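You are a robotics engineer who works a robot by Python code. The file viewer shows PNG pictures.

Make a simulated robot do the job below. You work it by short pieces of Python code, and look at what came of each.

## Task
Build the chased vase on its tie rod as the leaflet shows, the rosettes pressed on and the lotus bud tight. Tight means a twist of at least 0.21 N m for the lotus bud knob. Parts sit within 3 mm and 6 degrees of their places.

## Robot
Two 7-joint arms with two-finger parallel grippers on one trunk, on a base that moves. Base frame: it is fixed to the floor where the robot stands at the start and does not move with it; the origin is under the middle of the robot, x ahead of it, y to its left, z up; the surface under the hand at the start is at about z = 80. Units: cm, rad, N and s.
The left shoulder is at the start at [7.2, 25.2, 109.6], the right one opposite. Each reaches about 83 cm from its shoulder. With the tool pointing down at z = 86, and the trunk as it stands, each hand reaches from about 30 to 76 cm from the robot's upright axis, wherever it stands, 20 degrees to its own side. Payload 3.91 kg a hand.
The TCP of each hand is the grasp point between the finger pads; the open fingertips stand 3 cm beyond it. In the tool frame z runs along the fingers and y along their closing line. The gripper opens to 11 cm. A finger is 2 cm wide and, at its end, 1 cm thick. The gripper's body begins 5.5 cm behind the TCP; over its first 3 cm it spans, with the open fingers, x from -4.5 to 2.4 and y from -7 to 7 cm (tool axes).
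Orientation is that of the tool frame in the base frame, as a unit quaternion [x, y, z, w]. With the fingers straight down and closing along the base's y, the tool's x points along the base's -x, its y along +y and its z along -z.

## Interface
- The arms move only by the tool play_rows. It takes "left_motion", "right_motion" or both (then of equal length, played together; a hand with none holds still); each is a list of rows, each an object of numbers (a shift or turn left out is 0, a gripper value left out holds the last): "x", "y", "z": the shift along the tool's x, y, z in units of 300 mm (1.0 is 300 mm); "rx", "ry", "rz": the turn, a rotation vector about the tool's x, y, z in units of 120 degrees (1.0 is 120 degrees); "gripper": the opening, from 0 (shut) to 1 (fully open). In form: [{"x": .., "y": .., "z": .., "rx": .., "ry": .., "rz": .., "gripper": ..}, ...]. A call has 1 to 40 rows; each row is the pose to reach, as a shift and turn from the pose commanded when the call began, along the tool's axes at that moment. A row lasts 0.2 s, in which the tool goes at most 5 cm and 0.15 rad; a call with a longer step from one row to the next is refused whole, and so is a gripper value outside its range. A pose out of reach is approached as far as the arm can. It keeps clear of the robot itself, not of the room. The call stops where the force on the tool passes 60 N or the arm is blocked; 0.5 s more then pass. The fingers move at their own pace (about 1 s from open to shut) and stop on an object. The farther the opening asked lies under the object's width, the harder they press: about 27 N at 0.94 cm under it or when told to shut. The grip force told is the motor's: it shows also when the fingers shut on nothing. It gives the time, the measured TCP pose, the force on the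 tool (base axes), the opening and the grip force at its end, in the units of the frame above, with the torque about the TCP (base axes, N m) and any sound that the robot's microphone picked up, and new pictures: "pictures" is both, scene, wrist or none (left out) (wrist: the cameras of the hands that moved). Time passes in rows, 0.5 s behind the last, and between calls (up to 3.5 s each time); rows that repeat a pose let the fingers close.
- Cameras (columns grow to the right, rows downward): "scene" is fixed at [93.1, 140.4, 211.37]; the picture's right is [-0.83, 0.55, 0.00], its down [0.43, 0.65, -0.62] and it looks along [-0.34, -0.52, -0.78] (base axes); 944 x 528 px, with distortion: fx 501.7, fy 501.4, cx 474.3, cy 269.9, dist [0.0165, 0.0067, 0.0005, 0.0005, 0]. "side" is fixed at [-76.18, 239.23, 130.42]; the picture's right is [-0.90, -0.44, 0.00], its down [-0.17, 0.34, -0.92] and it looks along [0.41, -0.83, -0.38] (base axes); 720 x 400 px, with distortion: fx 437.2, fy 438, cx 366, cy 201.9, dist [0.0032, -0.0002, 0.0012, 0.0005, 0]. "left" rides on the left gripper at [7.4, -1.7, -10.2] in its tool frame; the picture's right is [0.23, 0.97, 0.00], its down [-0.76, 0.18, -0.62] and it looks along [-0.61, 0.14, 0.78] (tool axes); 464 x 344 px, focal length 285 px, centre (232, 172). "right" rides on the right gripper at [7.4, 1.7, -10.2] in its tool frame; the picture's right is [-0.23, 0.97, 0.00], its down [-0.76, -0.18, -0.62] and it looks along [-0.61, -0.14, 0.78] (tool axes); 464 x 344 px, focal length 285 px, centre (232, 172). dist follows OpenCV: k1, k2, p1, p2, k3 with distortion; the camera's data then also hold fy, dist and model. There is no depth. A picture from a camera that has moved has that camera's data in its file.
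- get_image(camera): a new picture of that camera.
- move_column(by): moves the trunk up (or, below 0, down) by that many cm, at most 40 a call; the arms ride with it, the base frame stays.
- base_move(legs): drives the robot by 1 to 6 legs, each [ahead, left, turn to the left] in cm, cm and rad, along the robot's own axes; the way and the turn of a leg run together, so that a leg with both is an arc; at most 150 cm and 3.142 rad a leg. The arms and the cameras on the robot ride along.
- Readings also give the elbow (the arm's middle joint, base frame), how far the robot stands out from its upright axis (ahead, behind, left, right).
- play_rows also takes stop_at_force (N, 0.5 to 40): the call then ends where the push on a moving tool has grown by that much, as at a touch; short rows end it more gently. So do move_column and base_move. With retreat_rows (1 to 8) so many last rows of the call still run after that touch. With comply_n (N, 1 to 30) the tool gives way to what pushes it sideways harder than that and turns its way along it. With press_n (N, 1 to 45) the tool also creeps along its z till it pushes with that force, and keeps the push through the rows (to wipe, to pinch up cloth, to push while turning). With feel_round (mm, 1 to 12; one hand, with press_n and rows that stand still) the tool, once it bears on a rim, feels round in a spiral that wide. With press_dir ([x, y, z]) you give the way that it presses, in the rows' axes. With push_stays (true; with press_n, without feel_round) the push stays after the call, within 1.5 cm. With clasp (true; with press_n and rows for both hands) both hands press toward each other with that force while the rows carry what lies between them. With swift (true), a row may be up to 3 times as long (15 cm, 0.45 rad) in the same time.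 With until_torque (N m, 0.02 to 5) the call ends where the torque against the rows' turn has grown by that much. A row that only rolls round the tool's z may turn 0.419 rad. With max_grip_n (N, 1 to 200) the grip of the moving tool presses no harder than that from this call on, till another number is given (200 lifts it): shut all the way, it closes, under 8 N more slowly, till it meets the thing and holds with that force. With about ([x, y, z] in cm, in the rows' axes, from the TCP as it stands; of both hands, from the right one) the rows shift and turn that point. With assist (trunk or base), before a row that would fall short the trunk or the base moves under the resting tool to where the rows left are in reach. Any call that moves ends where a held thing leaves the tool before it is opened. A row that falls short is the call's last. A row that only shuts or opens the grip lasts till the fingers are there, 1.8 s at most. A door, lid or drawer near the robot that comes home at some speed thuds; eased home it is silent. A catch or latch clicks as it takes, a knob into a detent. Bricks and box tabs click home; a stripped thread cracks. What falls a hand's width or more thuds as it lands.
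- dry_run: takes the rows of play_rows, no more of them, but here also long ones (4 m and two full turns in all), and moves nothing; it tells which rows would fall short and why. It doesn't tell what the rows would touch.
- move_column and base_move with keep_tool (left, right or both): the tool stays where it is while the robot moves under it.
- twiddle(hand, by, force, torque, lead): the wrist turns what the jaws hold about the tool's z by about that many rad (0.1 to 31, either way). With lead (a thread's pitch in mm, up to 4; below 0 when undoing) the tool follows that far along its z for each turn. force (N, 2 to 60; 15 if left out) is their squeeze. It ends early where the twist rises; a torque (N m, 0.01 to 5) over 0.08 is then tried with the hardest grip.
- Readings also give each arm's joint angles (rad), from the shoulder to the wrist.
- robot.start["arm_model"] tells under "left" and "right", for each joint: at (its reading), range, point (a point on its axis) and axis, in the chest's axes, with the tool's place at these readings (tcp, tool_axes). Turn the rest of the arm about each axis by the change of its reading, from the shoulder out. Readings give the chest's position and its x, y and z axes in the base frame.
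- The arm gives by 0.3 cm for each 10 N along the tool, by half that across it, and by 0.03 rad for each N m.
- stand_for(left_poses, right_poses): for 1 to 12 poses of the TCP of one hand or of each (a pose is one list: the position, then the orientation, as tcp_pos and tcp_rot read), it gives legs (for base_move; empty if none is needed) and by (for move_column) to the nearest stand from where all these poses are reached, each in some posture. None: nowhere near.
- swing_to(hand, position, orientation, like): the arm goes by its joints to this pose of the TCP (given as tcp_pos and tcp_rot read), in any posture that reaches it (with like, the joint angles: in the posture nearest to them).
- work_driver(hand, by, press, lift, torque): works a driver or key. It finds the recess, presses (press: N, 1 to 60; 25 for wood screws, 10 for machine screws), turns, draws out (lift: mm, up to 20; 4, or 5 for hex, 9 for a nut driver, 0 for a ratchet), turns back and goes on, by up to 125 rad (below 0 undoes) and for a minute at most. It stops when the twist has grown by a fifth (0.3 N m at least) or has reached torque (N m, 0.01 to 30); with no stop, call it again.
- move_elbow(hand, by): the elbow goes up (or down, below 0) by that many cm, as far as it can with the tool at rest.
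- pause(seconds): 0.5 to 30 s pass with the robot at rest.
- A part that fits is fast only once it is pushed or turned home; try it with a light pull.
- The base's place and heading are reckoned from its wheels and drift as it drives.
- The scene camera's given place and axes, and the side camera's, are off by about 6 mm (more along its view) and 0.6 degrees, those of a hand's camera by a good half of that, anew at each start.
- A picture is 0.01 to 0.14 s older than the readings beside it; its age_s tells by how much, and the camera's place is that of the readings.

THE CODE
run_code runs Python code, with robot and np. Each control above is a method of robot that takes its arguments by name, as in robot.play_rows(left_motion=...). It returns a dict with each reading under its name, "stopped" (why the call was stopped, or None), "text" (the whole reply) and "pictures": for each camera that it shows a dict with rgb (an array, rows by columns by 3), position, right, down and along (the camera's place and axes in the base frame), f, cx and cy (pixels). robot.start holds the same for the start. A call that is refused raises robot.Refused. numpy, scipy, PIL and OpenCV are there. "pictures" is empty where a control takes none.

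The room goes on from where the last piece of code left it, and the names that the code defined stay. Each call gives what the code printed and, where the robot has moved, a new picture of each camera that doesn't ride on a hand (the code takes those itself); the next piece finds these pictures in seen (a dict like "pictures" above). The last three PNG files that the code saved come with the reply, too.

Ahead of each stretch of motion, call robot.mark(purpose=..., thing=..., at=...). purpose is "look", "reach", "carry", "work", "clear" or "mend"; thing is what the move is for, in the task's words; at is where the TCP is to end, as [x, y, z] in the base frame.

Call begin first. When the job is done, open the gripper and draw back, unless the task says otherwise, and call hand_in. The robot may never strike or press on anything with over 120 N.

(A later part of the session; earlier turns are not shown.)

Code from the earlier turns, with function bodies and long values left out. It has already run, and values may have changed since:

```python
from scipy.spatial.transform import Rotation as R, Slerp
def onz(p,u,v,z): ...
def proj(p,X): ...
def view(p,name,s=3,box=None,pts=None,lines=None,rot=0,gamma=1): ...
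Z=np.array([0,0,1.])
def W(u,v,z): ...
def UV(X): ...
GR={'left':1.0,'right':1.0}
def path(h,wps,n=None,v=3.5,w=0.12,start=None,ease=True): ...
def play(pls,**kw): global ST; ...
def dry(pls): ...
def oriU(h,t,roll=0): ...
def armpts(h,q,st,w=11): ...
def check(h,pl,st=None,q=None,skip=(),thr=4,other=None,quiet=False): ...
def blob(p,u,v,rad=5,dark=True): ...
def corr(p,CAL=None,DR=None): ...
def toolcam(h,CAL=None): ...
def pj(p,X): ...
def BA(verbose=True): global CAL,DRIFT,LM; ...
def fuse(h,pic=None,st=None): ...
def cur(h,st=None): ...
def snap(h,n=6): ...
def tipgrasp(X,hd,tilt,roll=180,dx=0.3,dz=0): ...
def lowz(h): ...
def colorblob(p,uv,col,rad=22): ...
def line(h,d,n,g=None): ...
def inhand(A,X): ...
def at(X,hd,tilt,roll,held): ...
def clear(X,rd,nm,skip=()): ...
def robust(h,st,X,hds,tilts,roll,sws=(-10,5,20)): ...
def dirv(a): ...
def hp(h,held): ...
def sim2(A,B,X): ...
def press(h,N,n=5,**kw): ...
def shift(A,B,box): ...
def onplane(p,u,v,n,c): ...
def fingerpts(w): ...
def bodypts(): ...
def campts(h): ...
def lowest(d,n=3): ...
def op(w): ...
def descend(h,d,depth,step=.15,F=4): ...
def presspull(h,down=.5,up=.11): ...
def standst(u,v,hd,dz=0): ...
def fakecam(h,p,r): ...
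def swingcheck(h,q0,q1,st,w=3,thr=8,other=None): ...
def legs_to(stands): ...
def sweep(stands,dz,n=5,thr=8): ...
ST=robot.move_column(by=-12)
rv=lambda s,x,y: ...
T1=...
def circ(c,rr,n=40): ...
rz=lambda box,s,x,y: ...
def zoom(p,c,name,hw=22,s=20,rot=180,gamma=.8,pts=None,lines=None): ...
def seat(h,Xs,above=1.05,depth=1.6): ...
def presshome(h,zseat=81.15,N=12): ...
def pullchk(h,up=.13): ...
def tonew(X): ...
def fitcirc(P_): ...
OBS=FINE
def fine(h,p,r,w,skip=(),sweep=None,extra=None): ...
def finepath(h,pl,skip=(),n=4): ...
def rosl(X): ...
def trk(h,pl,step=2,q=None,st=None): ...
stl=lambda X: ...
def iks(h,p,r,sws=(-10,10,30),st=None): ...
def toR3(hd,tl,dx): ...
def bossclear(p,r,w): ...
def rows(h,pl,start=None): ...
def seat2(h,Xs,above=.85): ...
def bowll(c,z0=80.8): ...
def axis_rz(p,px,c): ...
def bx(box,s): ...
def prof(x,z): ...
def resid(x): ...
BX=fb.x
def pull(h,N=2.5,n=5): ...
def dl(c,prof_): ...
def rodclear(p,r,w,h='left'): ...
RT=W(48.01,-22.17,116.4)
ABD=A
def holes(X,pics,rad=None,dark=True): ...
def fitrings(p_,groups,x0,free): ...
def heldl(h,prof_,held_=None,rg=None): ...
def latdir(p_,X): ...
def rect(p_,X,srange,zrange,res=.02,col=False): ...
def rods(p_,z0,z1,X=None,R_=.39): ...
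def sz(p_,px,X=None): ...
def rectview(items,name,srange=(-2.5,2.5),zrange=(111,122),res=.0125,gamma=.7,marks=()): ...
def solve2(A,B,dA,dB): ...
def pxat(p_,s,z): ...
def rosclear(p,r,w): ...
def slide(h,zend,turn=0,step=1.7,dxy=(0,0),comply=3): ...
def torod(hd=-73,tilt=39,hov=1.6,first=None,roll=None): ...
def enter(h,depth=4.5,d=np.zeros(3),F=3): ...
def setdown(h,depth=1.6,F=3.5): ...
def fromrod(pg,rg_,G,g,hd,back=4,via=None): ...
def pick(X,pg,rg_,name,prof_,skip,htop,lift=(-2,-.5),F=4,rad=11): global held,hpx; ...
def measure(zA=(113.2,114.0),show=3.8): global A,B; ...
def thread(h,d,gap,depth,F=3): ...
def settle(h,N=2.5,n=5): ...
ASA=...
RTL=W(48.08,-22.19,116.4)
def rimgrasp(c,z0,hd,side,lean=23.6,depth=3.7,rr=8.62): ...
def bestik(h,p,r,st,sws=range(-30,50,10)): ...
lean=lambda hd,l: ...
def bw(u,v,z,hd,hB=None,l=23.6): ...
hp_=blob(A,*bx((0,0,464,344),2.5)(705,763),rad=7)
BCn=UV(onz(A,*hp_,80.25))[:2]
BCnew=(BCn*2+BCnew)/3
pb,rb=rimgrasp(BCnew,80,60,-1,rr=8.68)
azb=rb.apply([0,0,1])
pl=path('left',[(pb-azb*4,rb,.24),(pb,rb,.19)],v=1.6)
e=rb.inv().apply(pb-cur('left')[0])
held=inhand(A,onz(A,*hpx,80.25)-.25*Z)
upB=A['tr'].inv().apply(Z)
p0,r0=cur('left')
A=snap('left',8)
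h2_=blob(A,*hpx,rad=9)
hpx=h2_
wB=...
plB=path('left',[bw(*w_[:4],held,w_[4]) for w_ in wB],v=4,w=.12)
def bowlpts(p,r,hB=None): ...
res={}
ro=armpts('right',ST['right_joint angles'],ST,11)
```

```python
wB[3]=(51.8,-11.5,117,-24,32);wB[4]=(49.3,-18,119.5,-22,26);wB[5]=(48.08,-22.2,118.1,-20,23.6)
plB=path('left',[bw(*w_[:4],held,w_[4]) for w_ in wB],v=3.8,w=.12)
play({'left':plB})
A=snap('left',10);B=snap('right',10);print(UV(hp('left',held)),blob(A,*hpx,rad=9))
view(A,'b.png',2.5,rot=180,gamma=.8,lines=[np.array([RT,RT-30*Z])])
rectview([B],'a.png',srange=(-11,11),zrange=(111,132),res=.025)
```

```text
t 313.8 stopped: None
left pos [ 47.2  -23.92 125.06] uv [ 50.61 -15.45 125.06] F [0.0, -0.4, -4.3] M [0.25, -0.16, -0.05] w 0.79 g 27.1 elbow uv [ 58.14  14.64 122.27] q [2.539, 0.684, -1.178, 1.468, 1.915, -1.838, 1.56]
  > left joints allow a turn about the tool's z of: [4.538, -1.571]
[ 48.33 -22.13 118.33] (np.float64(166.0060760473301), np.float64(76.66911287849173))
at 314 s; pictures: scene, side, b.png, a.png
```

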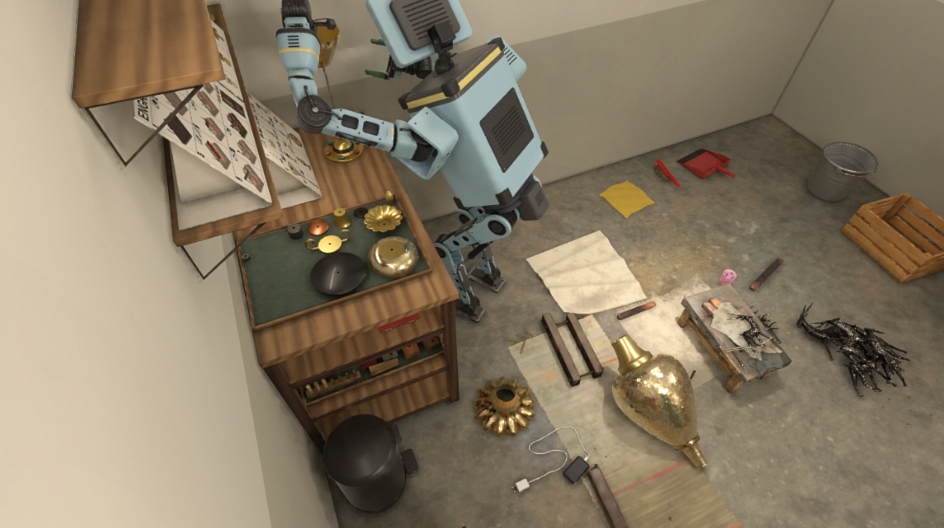

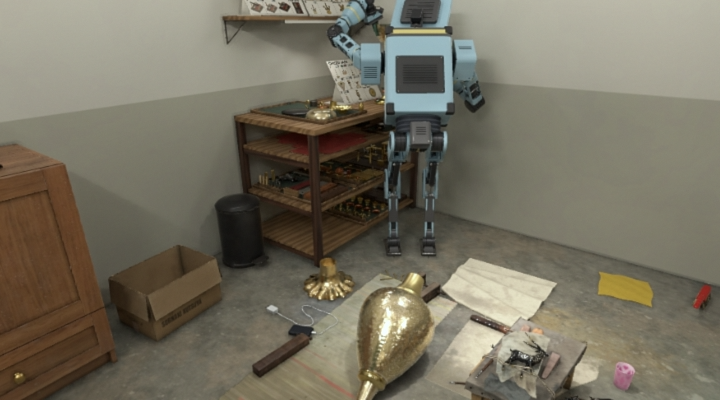

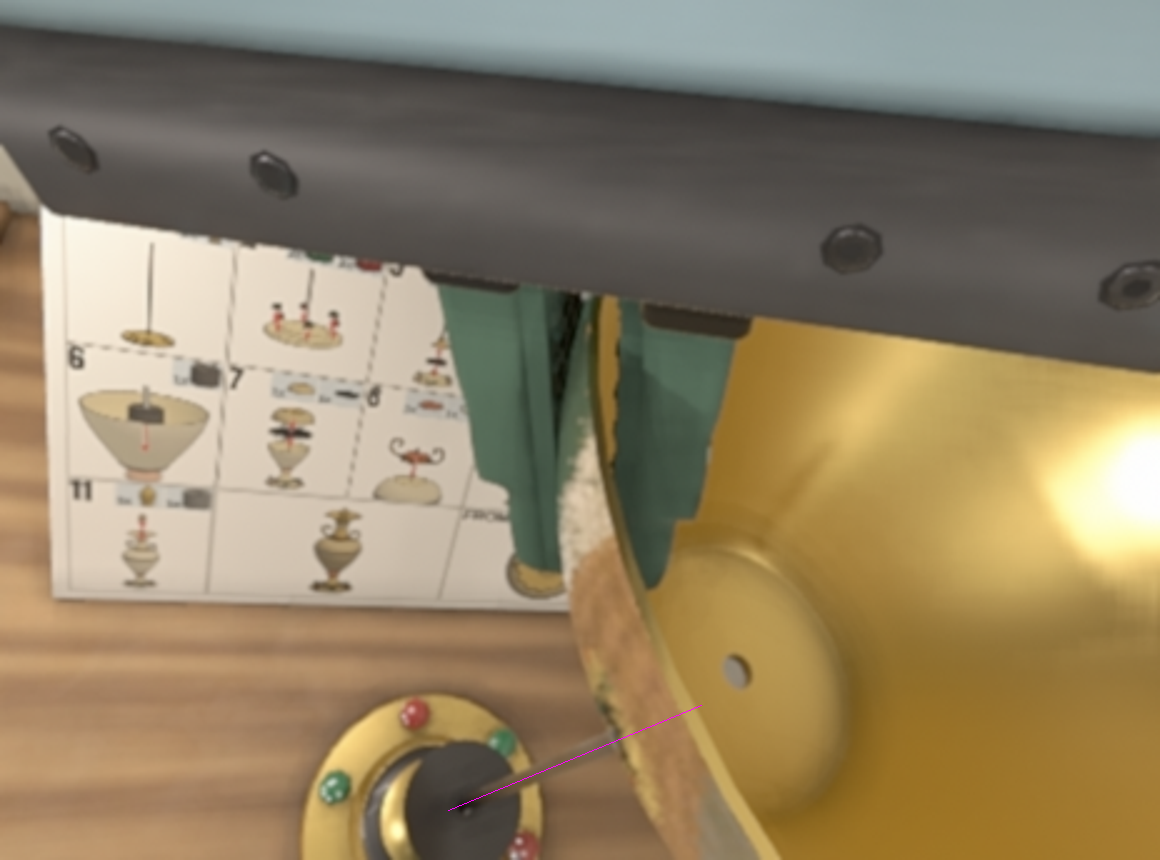

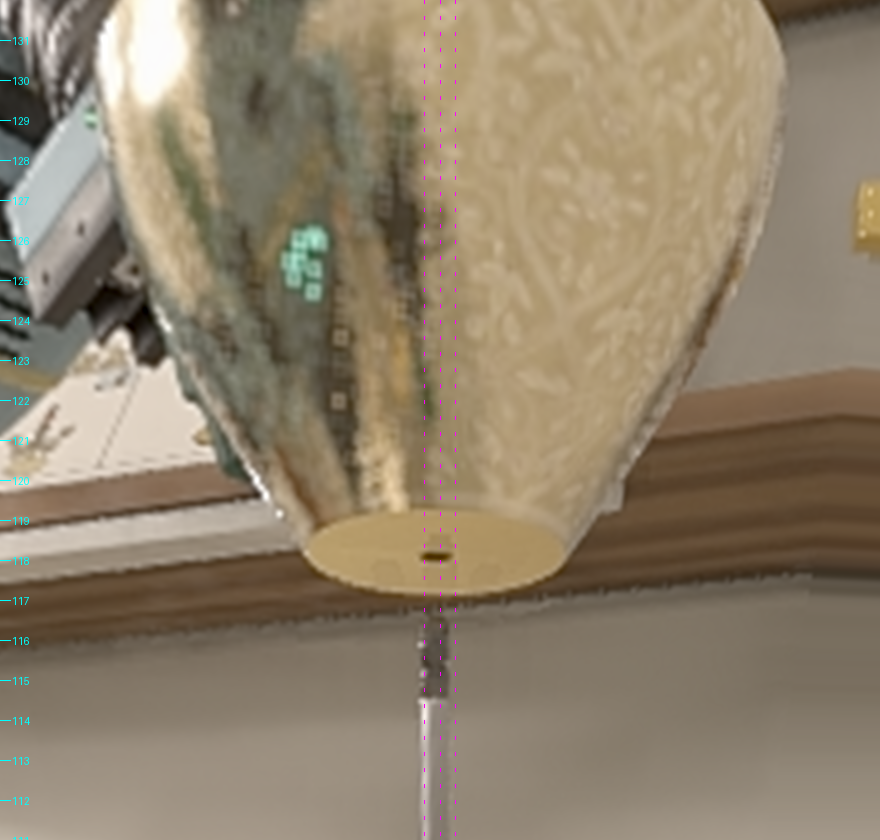

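```python
def blueblob(p_,u,v,rad=8):
    a=np.asarray(p_['rgb'],float);q=dict(p_);q['rgb']=np.repeat((255*a[...,2]/(a[...,0]+1))[...,None],3,2);return blob(q,u,v,rad,dark=False)
hpx=blueblob(A,*bx((0,0,464,344),2.5)(736,671));print(hpx,sz(A,hpx),UV(latdir(A,RT)[0]))
print('A rod',[rods(A,a,b) for a,b in((104,107),(100,104),(95,100),(91,95))])
hb=blob(B,*pxat(B,-.1,118.1),rad=5);print('B',sz(B,hb),rods(B,112.5,114.2),rods(B,114.6,115.8))
rectview([A],'a.png',srange=(-2,2),zrange=(88,121),res=.035)
```

```text
(np.float64(169.83806793739683), np.float64(74.24749387538179)) (-0.431, 118.4) [-0.96 -0.28  0.  ]
A rod [(np.float64(0.005), np.float64(0.36)), (np.float64(0.02), np.float64(0.36)), (np.float64(0.0), np.float64(0.42)), (np.float64(-0.01), np.float64(0.39))]
B (-0.113, 118.09) (np.float64(-0.12), np.float64(0.36)) (np.float64(-0.095), np.float64(0.36))
at 314 s; pictures: a.png
```

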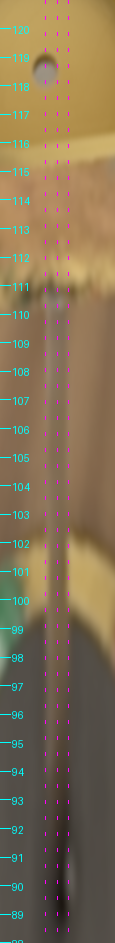

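```python
d=solve2(A,B,.43,-.02);print(UV(d))
p,r=cur('left')
robot.mark(purpose='carry',thing='bowl, down the rod',at=(p-28.3*Z).tolist())
play({'left':path('left',[(p+d-1.2*Z,r)],v=.5,ease=False)})
A=snap('left',10);B=snap('right',10)
hpx=blueblob(A,*hpx);print(hpx,sz(A,hpx),'A rod',[rods(A,a,b) for a,b in((103,106),(100,103),(91,95))])
hb=blob(B,*pxat(B,-.12,116.9),rad=5);print('B',sz(B,hb),rods(B,112.5,114.2),rods(B,114.6,115.5))
rectview([A,B],'a.png',srange=(-3.6,3.6),zrange=(112,121),res=.012);print(UV(hp('left',held)))
```

```text
[-0.41 -0.13  0.  ]
t 315.0 stopped: None
left pos [ 46.79 -23.82 123.91] uv [ 50.19 -15.42 123.91] F [0.0, 0.5, -3.8] M [0.23, -0.13, 0.01] w 0.79 g 27.1 elbow uv [ 58.74  14.95 121.71] q [2.515, 0.696, -1.176, 1.508, 1.918, -1.817, 1.585]
  > left joints allow a turn about the tool's z of: [4.538, -1.396]
(np.float64(169.1131296350193), np.float64(74.14704022453888)) (0.004, 117.12) A rod [(np.float64(-0.15), np.float64(0.39)), (np.float64(-0.06), np.float64(0.36)), (np.float64(0.04), np.float64(0.36))]
B (-0.228, 116.78) (np.float64(-0.12), np.float64(0.36)) (np.float64(-0.12), np.float64(0.36))
[ 47.9  -22.13 117.15]
at 315 s; pictures: scene, side, a.png
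```

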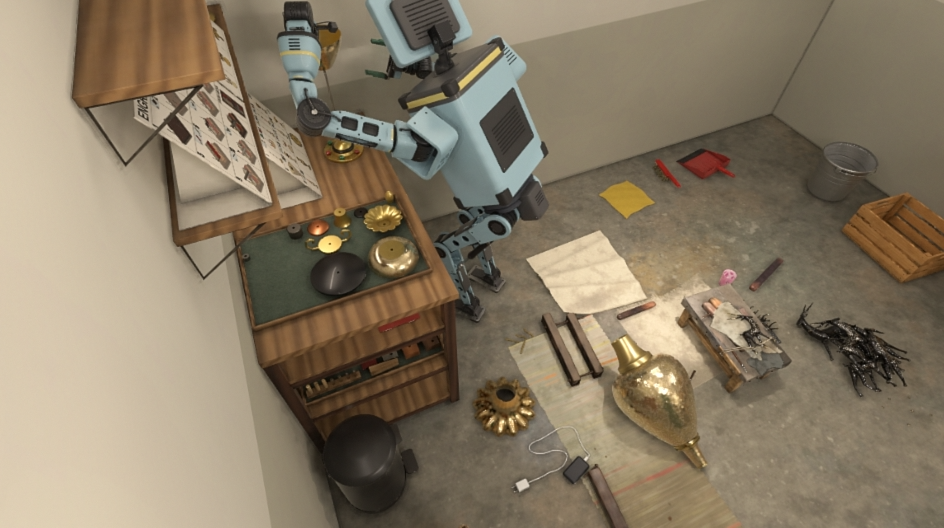

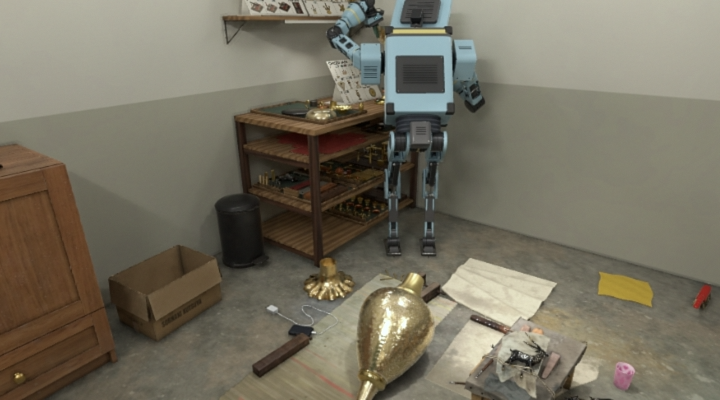

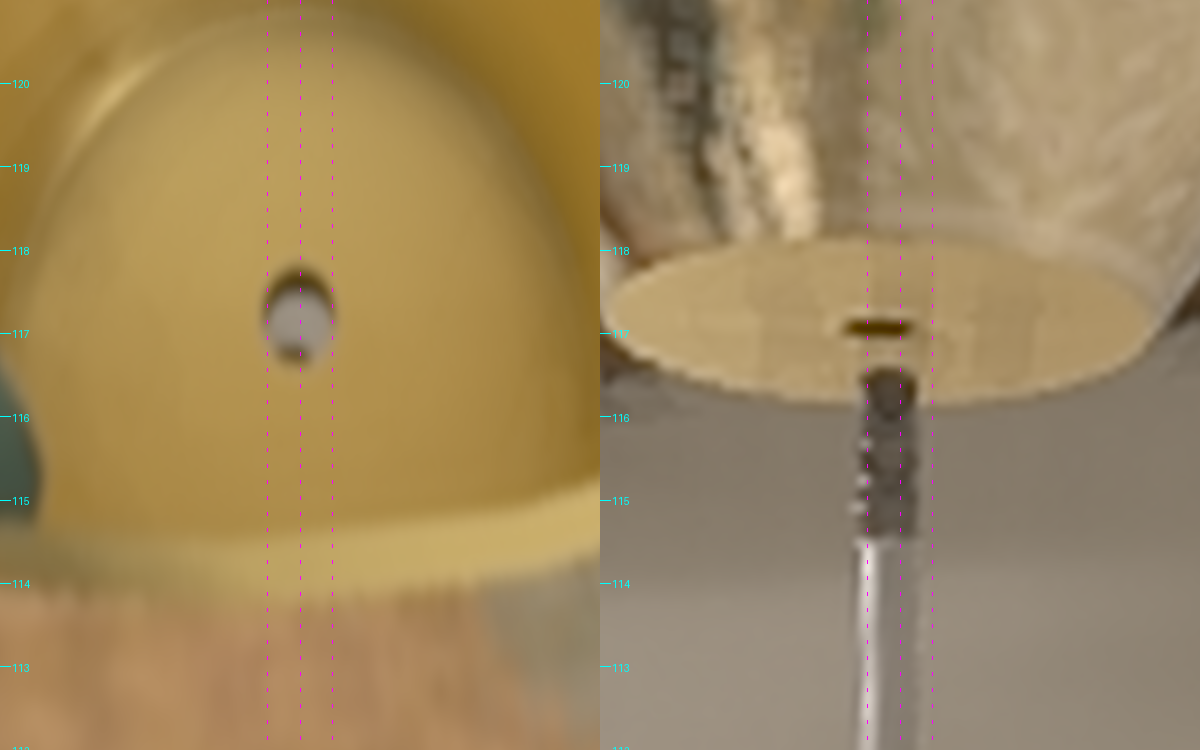

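```python
d=solve2(A,B,-.09,.115);print(UV(d))
p,r=cur('left')
pl=[(p+d-z*Z,r,None) for z in [.1,.25,.4,.55,.7,.9,1.15,1.5,2,2.5]]
play({'left':pl},stop_at_force=3)
A=snap('left',8);B=snap('right',8);print(UV(hp('left',held)))
rectview([A,B],'a.png',srange=(-3.6,3.6),zrange=(111,120),res=.012)
```

```text
[ 0.12 -0.08  0.  ]
t 317.4 stopped: None
left pos [ 46.83 -23.95 121.22] uv [ 50.25 -15.54 121.22] F [-0.5, 1.6, -3.6] M [0.28, -0.11, -0.01] w 0.79 g 27.1 elbow uv [ 59.    15.44 120.57] q [2.464, 0.737, -1.194, 1.581, 1.902, -1.763, 1.59]
  > left joints allow a turn about the tool's z of: [4.538, -1.396]
[ 47.97 -22.25 114.5 ]
at 317 s; pictures: scene, side, a.png
```

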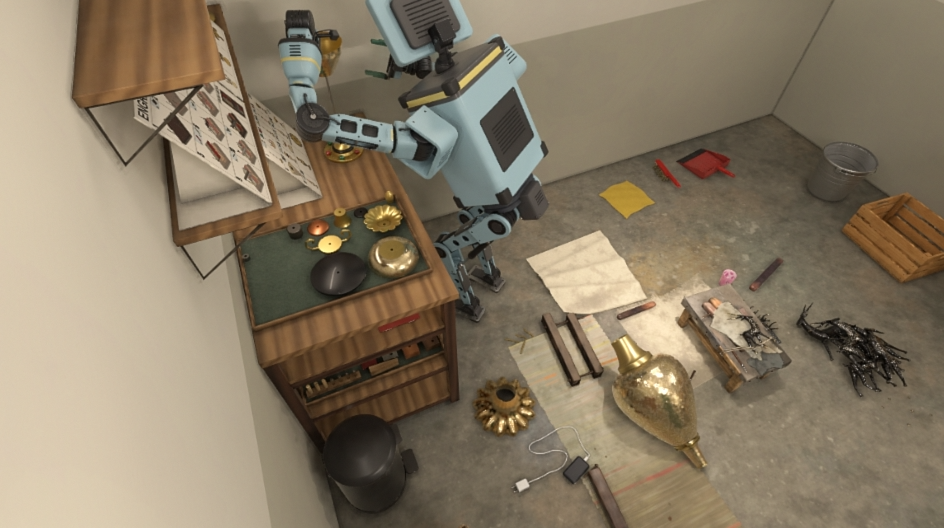

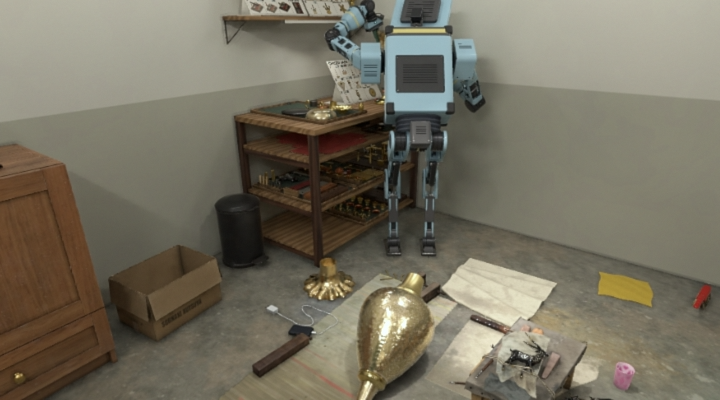

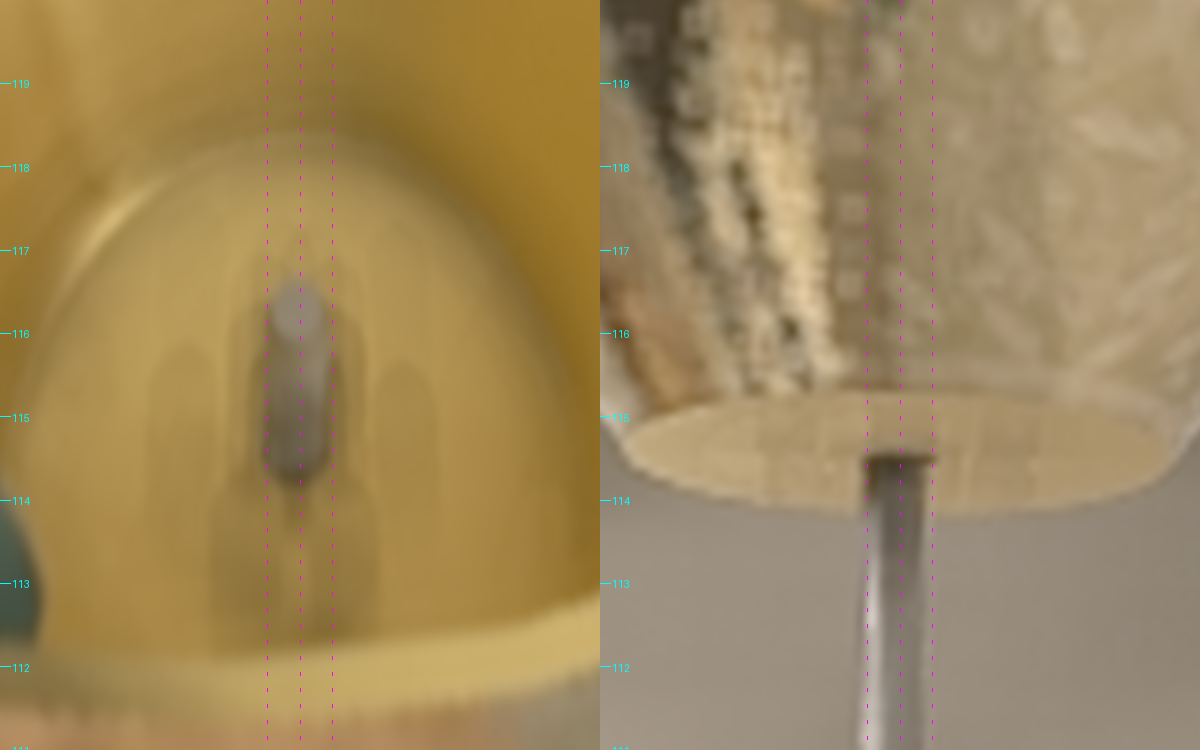

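```python
A=slide('left',90.45,turn=0,dxy=(-0.03,0.06))
if ST['stopped'] is None: A=settle('left',2.5,6)
view(A,'a.png',2,rot=180,gamma=.8)
```

```text
left n 17 err 0.02 0.000 q [ 2.04  0.95 -1.36  1.98  1.6  -1.33  1.61] margin 0.25 j6 dq 0.04 elb [ 62.  21. 109.] {}
t 321.2 stopped: None
left pos [ 46.96 -24.08  97.31] uv [ 50.4  -15.65  97.31] F [-0.6, 3.7, -3.0] M [0.4, -0.02, -0.18] w 0.8 g 27.2 elbow uv [ 61.87  20.13 108.25] q [1.99, 0.937, -1.292, 1.97, 1.58, -1.367, 1.609]
  > left joints allow a turn about the tool's z of: [4.538, -1.396]
held at [ 47.99 -22.26  90.54]
t 322.7 stopped: None
left pos [ 47.04 -24.03  96.85] uv [ 50.47 -15.58  96.85] F [-1.5, 1.6, -3.6] M [0.34, -0.05, -0.14] w 0.79 g 26.7 elbow uv [ 61.68  20.63 108.29] q [1.979, 0.941, -1.293, 1.974, 1.571, -1.358, 1.609]
  > left joints allow a turn about the tool's z of: [4.538, -1.396]
held at [ 48.09 -22.28  90.08]
at 323 s; pictures: scene, side, a.png
```

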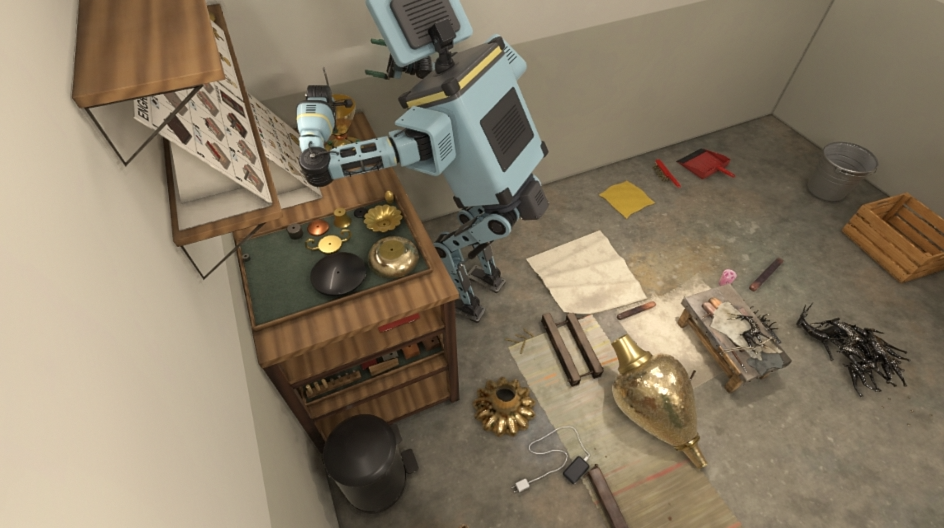

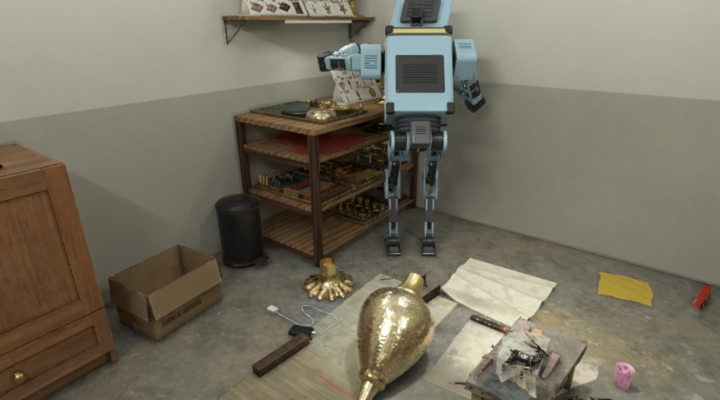

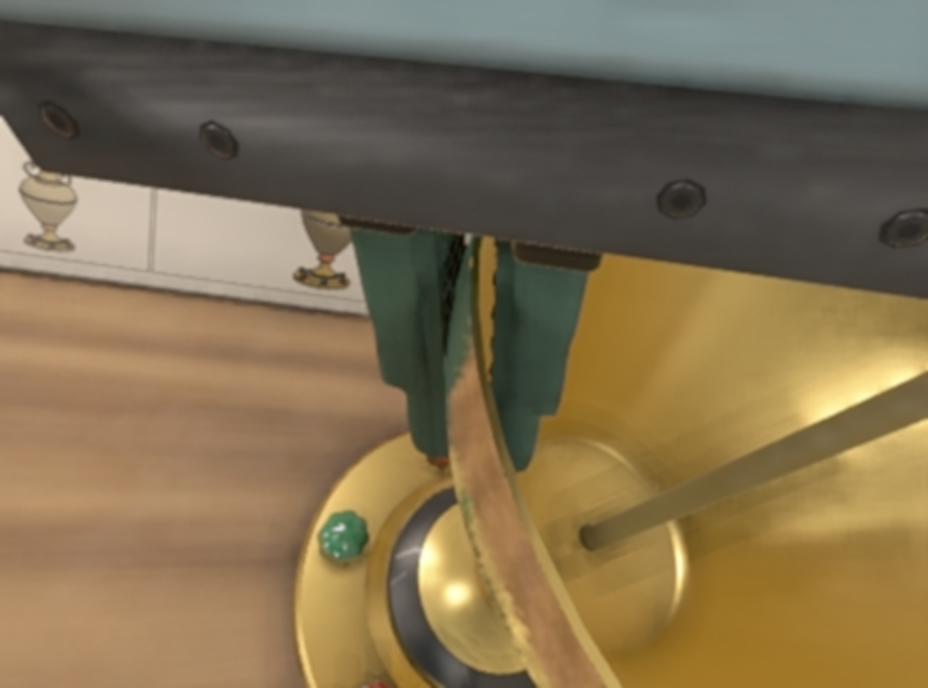

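```python
A=settle('left',5,5)
Pc,_=holes(W(75.3,18.45,84.5),[T1,ABD,ASA])
CYL=W(75.33,18.42,80.8);PCYL=[(2.05,0),(2.05,3.5),(1.87,3.68),(.43,3.68)]
zoom(ASA,proj(ASA,CYL+3*Z)[0],'a.png',hw=90,s=4,lines=dl(CYL,PCYL))
for hd in range(-70,30,10):
    pg,rg_=tipgrasp(CYL+2.9*Z,hd,39,0,dx=.1);o=iks('left',pg,rg_,(10,))
    print(hd,lowest(fine('left',pg,rg_,5.2,skip=('cyl',),sweep=-rg_.apply([0,0,1])),3),o[0][1:3] if o else None)
```

```text
t 323.9 stopped: None
left pos [ 46.97 -24.07  96.61] uv [ 50.41 -15.64  96.61] F [-0.7, 3.6, 0.7] M [0.22, 0.04, -0.16] w 0.79 g 27.3 elbow uv [ 61.42  20.68 107.97] q [1.972, 0.944, -1.292, 1.977, 1.564, -1.347, 1.607]
  > left joints allow a turn about the tool's z of: [4.538, -1.396]
held at [ 48.04 -22.37  89.92]
tri [75.25 18.47 84.45] [[0.4, 0.7], [-0.3, -1.3], [-1.1, 0.4]]
[[75.18, 18.44], [75.39, 18.36], [75.24, 18.53]]
-70 [('cudome', 2.08), ('h2', 3.24), ('trayrim', 3.54)] ([2.08, 1.96, -1.82, 1.83, 1.9, -0.72, -0.63], 0.6)
-60 [('cudome', 2.3), ('trayrim', 3.22), ('h2', 3.58)] ([2.07, 1.99, -1.82, 1.92, 1.67, -0.65, -0.28], 0.58)
-50 [('cudome', 2.6), ('trayrim', 2.91), ('h1', 3.26)] ([2.06, 2.0, -1.82, 2.0, 1.39, -0.64, 0.12], 0.51)
-40 [('trayrim', 2.6), ('cudome', 3.0), ('h1', 3.1)] ([2.05, 1.99, -1.82, 2.07, 1.12, -0.69, 0.52], 0.44)
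-30 [('trayrim', 2.38), ('h1', 3.25), ('neck', 3.47)] ([2.05, 1.96, -1.82, 2.12, 0.92, -0.79, 0.85], 0.39)
-20 [('trayrim', 2.23), ('neck', 2.62), ('h2', 3.77)] ([2.04, 1.92, -1.81, 2.16, 0.79, -0.93, 1.13], 0.35)
-10 [('trayrim', 2.14), ('neck', 2.62), ('h2', 3.8)] ([2.03, 1.86, -1.81, 2.18, 0.72, -1.08, 1.36], 0.33)
0 [('trayrim', 2.11), ('neck', 2.62), ('h2', 4.35)] ([2.01, 1.79, -1.78, 2.18, 0.71, -1.23, 1.55], 0.33)
10 [('trayrim', 2.12), ('neck', 2.71), ('cudome', 4.32)] ([1.97, 1.72, -1.74, 2.16, 0.72, -1.37, 1.73], 0.36)
20 [('trayrim', 2.19), ('cudome', 3.96), ('neck', 4.03)] ([1.86, 1.65, -1.63, 2.12, 0.77, -1.49, 1.88], 0.4)
at 324 s; pictures: scene, side, a.png
```

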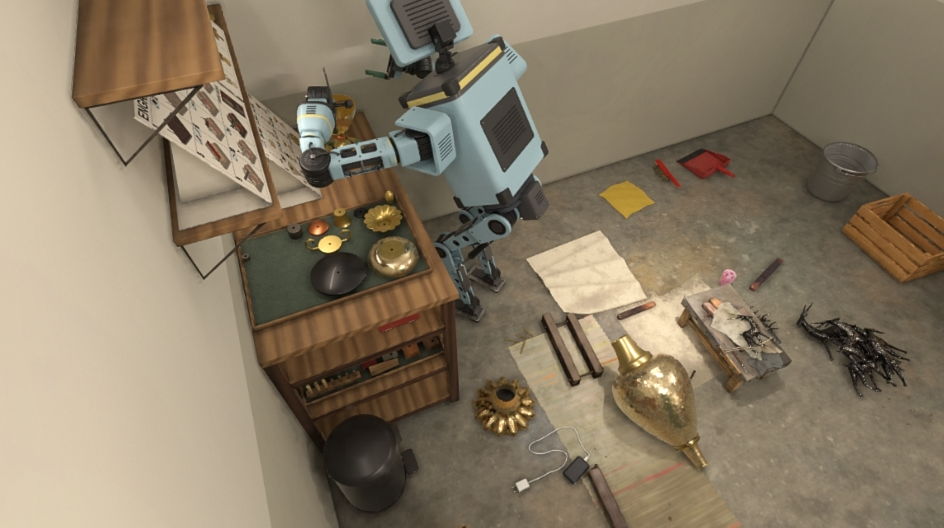

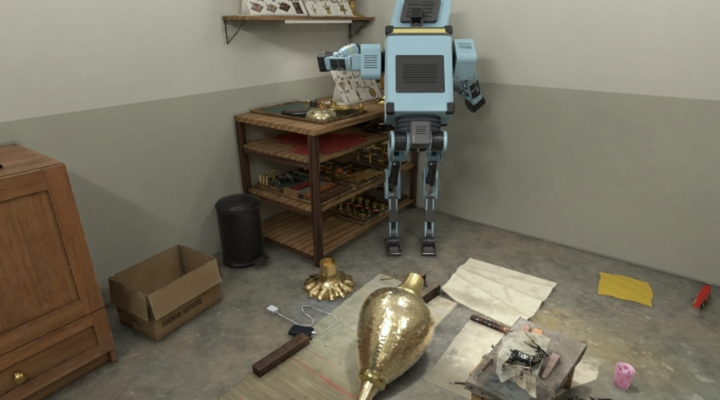

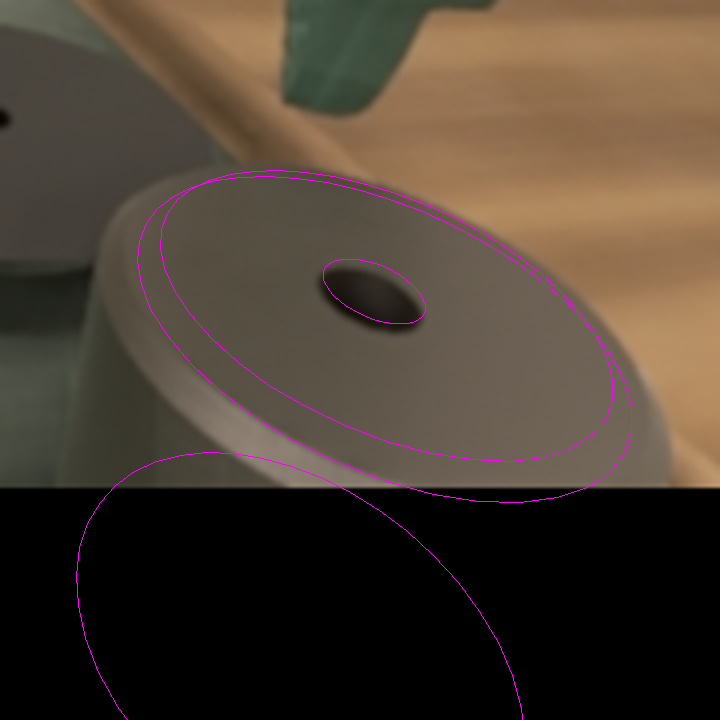

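```python
CYL=W(75.28,18.47,80.8);PCYL=[(2.38,0),(2.38,3.48),(2.2,3.66),(.43,3.66)];OBS['cyl']=(75.28,18.47,2.38,84.5)
OBS['stack']=(48.03,-22.17,8.6,100.0)
p0,r0=cur('left');az0=r0.apply([0,0,1]);g=.2;GR['left']=g;G=5.8/11
pg,rg_=tipgrasp(CYL+2.85*Z,-50,39,0,dx=.1);az=rg_.apply([0,0,1])
wps=[(p0-az0*4,r0,g),(p0-az0*8.5,r0,g),(W(57,1,104),oriU(-35,14,0)*R.from_euler('x',14,degrees=True),.35),(W(66,17,97),oriU(-48,32,0),G),(pg-az*7,rg_,G),(pg-az*4,rg_,G)]
pl=[(p0,r0,g)]+path('left',wps,v=3.6,w=.12);print(len(pl));trk('left',pl,4);check('left',pl[4:],thr=6);finepath('left',pl[8:]+[(pg,rg_,G)],skip=('cyl',));t=dry({'left':pl+[(pg,rg_,G)]});print(t)
if t.startswith('every'):
    robot.mark(purpose='reach',thing='grey cylinder',at=pg.tolist())
    play({'left':pl})
    A=snap('left',8);ACY=A
    view(A,'a.png',2.5,rot=180,gamma=.8,lines=dl(CYL,PCYL))
    holes(CYL+3.66*Z,[A,ASA,ABD,T1])
```

```text
19
0 [ 50. -16.  97.] [ 1.97  0.94 -1.29  1.98  1.56 -1.35  1.61] sw -9 d 40 e 0.0 [ 62.  21. 108.]
4 [ 52. -11. 104.] [ 2.11  1.04 -1.2   2.01  1.72 -1.51  1.54] sw -13 d 39 e 0.0 [ 62.  24. 111.]
8 [ 58.   2. 104.] [ 2.11  1.46 -1.16  2.24  1.71 -1.57  1.08] sw -13 d 33 e 0.0 [ 59.  37. 111.]
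12 [64. 14. 99.] [ 2.04  1.94 -1.31  2.35  1.53 -1.26  0.58] sw -5 d 30 e 0.0 [ 49.  50. 111.]
16 [71. 23. 92.] [ 2.07  2.17 -1.65  2.12  1.52 -0.81  0.02] sw 4 d 37 e 0.0 [ 42.  54. 110.]
18 [73. 21. 90.] [ 2.07  2.1  -1.73  2.07  1.46 -0.73  0.06] sw 6 d 38 e 0.0 [ 44.  53. 110.]
left n 15 err 0.01 0.000 q [ 2.07  2.1  -1.73  2.07  1.46 -0.73  0.06] margin 0.17 j4 dq 0.16 elb [ 44.  53. 110.] {'h2': (5.1, 'finger', 14), 'cyl': (5.0, 'finger', 14), 'stack': (4.3, 'finger', 0)}
[('cudome', (2.43, 11)), ('trayrim', (2.77, 11)), ('h1', (3.19, 11)), ('h2', (4.09, 11))]
every row is in reach
t 329.4 stopped: None
left pos [75.33  8.56 89.75] uv [72.74 21.38 89.75] F [0.5, -0.6, -0.2] M [0.0, 0.0, 0.02] w 5.76 g 0.0 elbow uv [ 44.35  52.53 109.81] q [2.054, 2.105, -1.721, 2.082, 1.442, -0.723, 0.079]
  > left joints allow a turn about the tool's z of: [2.967, -2.967]
tri [75.25 18.48 84.47] [[-0.3, -1.0], [-1.1, 1.0], [-0.3, -0.8], [0.4, 0.9]]
[[75.35, 18.41], [75.21, 18.55], [75.34, 18.41], [75.16, 18.44]]
at 329 s; pictures: scene, side, a.png
```

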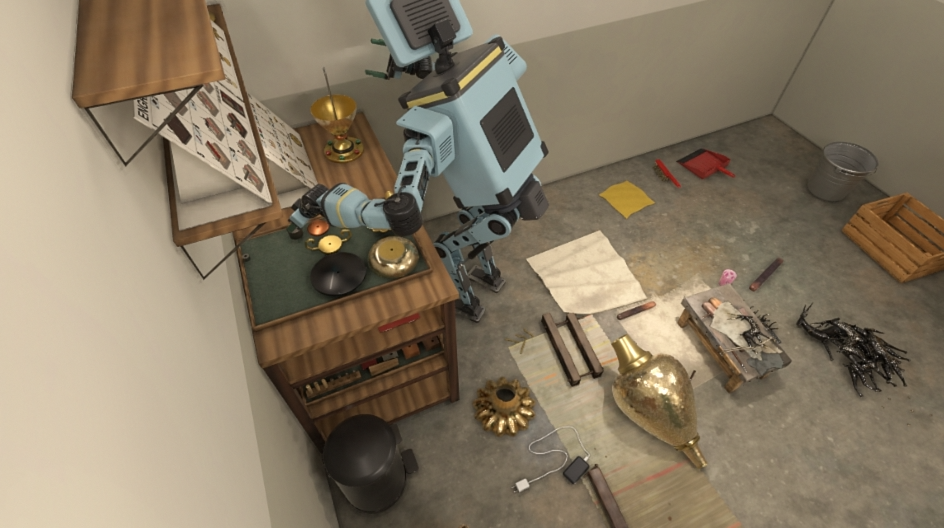

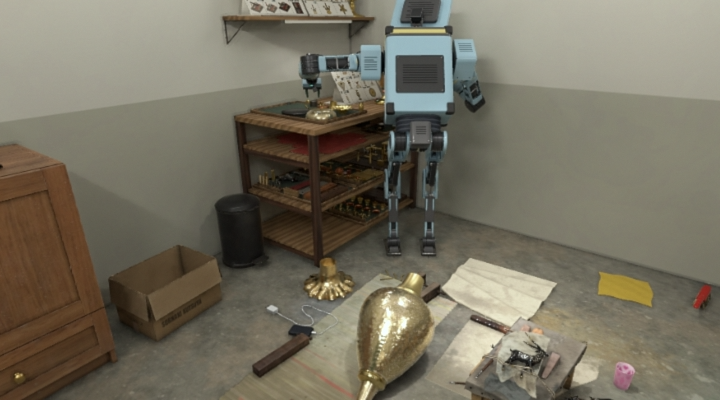

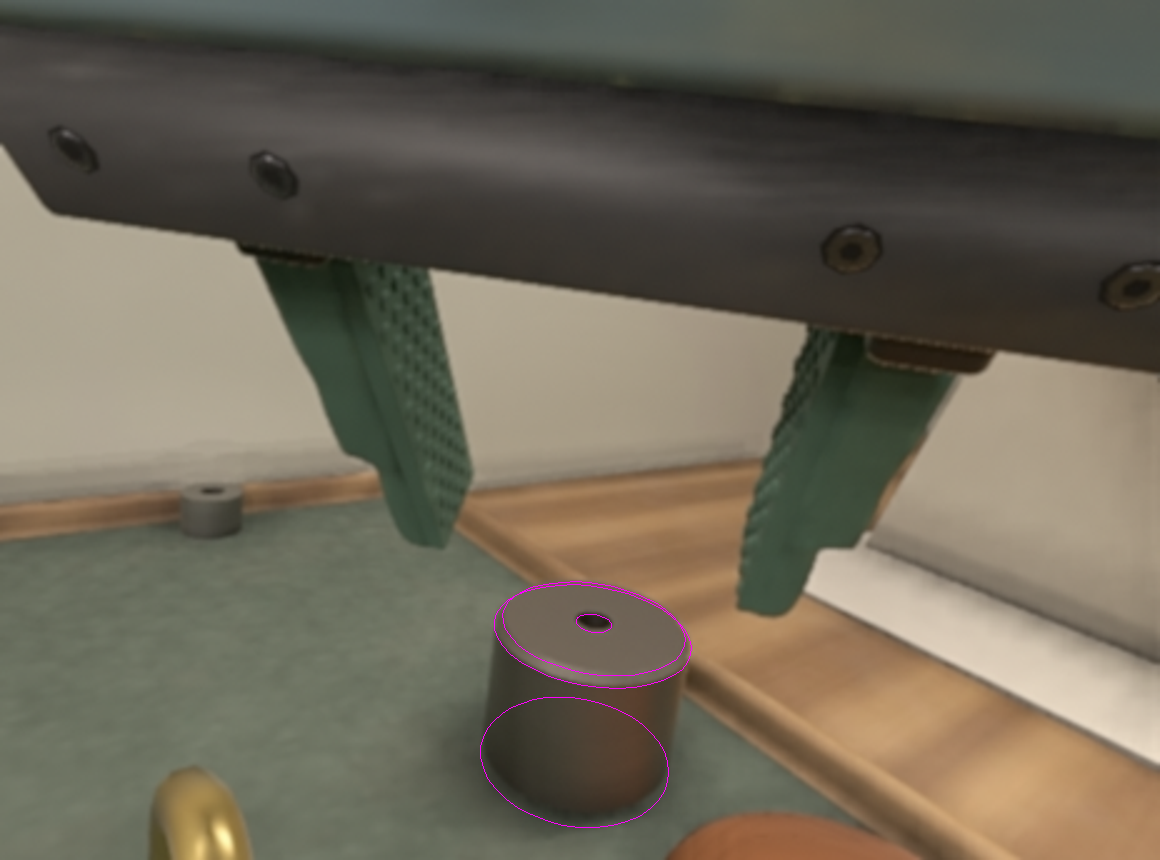

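```python
CYL=W(75.33,18.42,80.8)
pg,rg_=tipgrasp(CYL+2.82*Z,-50,39,0,dx=.1)
pick(CYL,pg,rg_,'grey cylinder',PCYL,('cyl',),3.66,lift=(-.5,0))
```

```text
[('cudome', (2.45, 6)), ('trayrim', (2.71, 6)), ('h1', (3.2, 6)), ('h2', (4.1, 6))]
t 331.8 stopped: None
left pos [76.62  6.33 86.41] uv [74.39 19.41 86.41] F [0.3, -0.4, -0.1] M [0.0, -0.02, 0.01] w 5.76 g 0.1 elbow uv [ 47.18  50.73 109.29] q [2.075, 2.0, -1.841, 1.995, 1.386, -0.628, 0.113]
  > left joints allow a turn about the tool's z of: [3.142, -2.967]
lowz 83.43087859739252 err [-0.2   0.05 -0.09]
t 332.7 stopped: None
left pos [76.62  6.32 86.41] uv [74.39 19.4  86.41] F [1.2, -0.5, -0.1] M [-0.01, 0.04, 0.03] w 4.75 g 27.0 elbow uv [ 47.18  50.73 109.29] q [2.075, 2.0, -1.841, 1.997, 1.384, -0.627, 0.115]
  > left joints allow a turn about the tool's z of: [3.142, -2.967]
[2.46 0.07 5.13] 83.43200194265835
(np.float64(226.10062032449449), np.float64(130.07237613139878))
t 334.2 stopped: None
left pos [76.2   6.38 92.51] uv [73.97 19.39 92.51] F [0.5, -0.4, -4.3] M [0.04, 0.03, -0.01] w 4.75 g 27.0 elbow uv [ 45.89  51.45 109.67] q [2.073, 2.047, -1.63, 2.054, 1.487, -0.815, 0.093]
  > left joints allow a turn about the tool's z of: [2.967, -2.967]
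(np.float64(226.10150086860602), np.float64(130.065785163982))
at 334 s; pictures: scene, side, b.png, a.png
```

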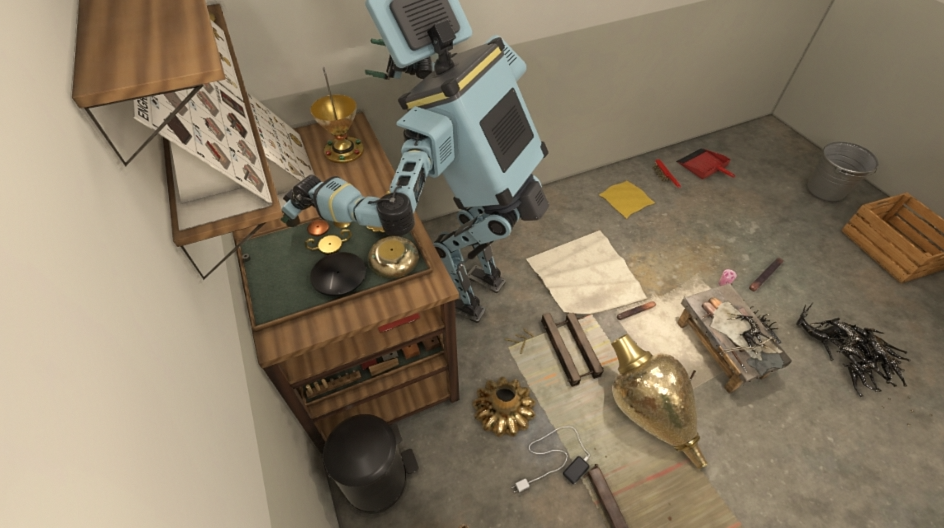

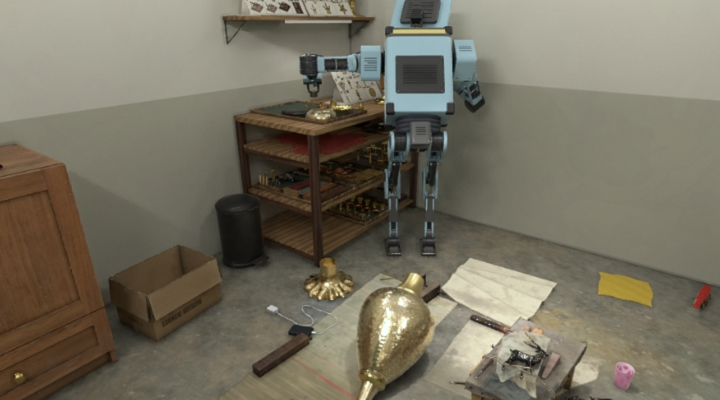

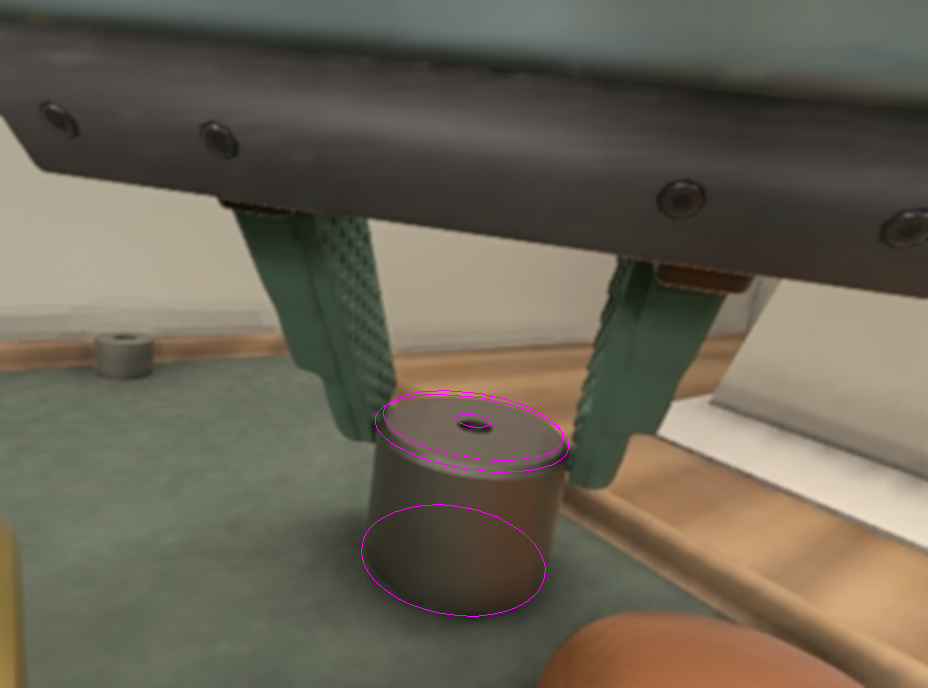

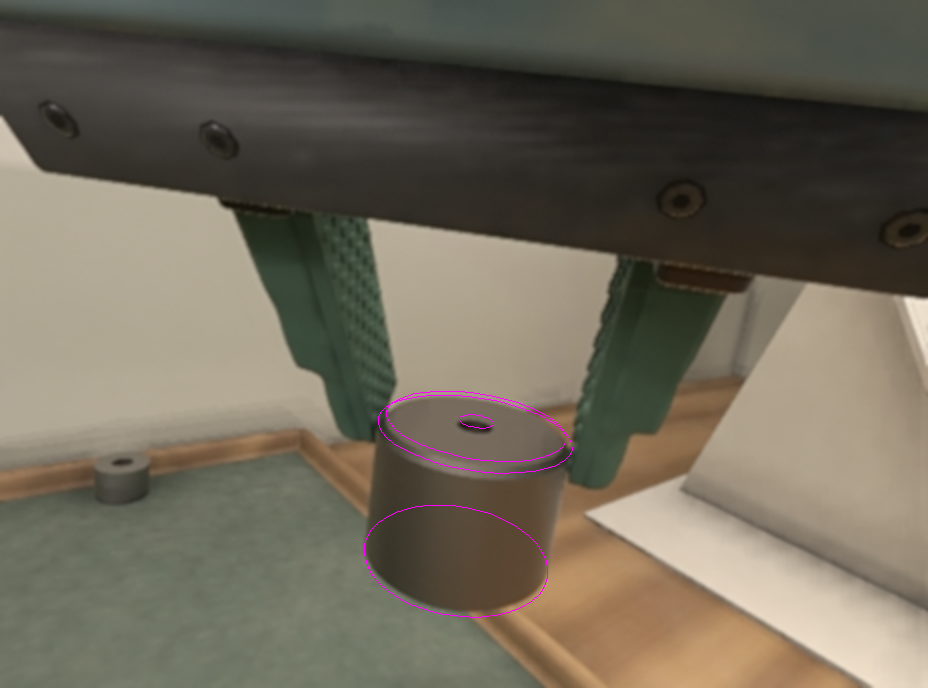

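```python
def torod(hd=-73,tilt=39,hov=1.2,first=None,hd1=None,tip=None,back=25):
    rf=(lambda h_:oriU(h_,tilt,0))
    ra=rf(hd);pa=RTL+hov*Z-ra.apply(held);dz=pa[2]-121
    wps=(first if first is not None else [(W(70,15,101+dz*.7),rf(hd1 if hd1 is not None else hd+20))])+[(W(61,2,112+dz),rf(hd+7)),(pa+W(2.5,9,1.3),rf(hd-2)),(pa+W(.2,1.2,.7),ra),(pa,ra)]
    pl=path('left',wps,v=4.2,w=.12);check('left',pl,thr=6);t=dry({'left':pl+[(pa-back*Z,ra,None)]});print(t)
    print([UV(p+r.apply(held)).round(1).tolist() for p,r,_ in pl[-6:]]);return pl,t.startswith('every')
pl,ok=torod(hd1=-56)
if ok:
    play({'left':pl});print(measure((114.3,115.3)))
```

```text
left n 17 err 0.02 0.000 q [ 2.45  0.62 -1.13  1.73  1.47 -1.68  0.78] margin 0.25 j6 dq 0.14 elb [ 58.  12. 121.] {'rod': (5.2, 'finger', 16)}
every row is in reach
[[53.7, -8.3, 117.1], [51.7, -11.2, 118.6], [50.0, -14.4, 118.9], [48.8, -18.4, 118.6], [48.2, -21.2, 118.3], [48.1, -22.2, 117.6]]
t 338.1 stopped: None
left pos [ 43.2  -28.83 123.01] uv [ 47.51 -20.97 123.01] F [0.2, 0.1, -4.5] M [0.04, 0.04, -0.02] w 4.75 g 27.0 elbow uv [ 58.06  12.49 121.33] q [2.466, 0.634, -1.168, 1.754, 1.487, -1.651, 0.796]
  > left joints allow a turn about the tool's z of: [3.665, -2.269]
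[ 47.95 -22.13 117.39]
A rod (np.float64(-0.18), np.float64(0.36)) hole (0.047, 120.88) | B rod (np.float64(0.03), np.float64(0.36)) (np.float64(0.06), np.float64(0.36)) hole (-0.012, 117.4)
(np.float64(-0.22699999999999998), np.float64(0.041999999999999996), 117.4)
at 338 s; pictures: scene, side, a.png
```

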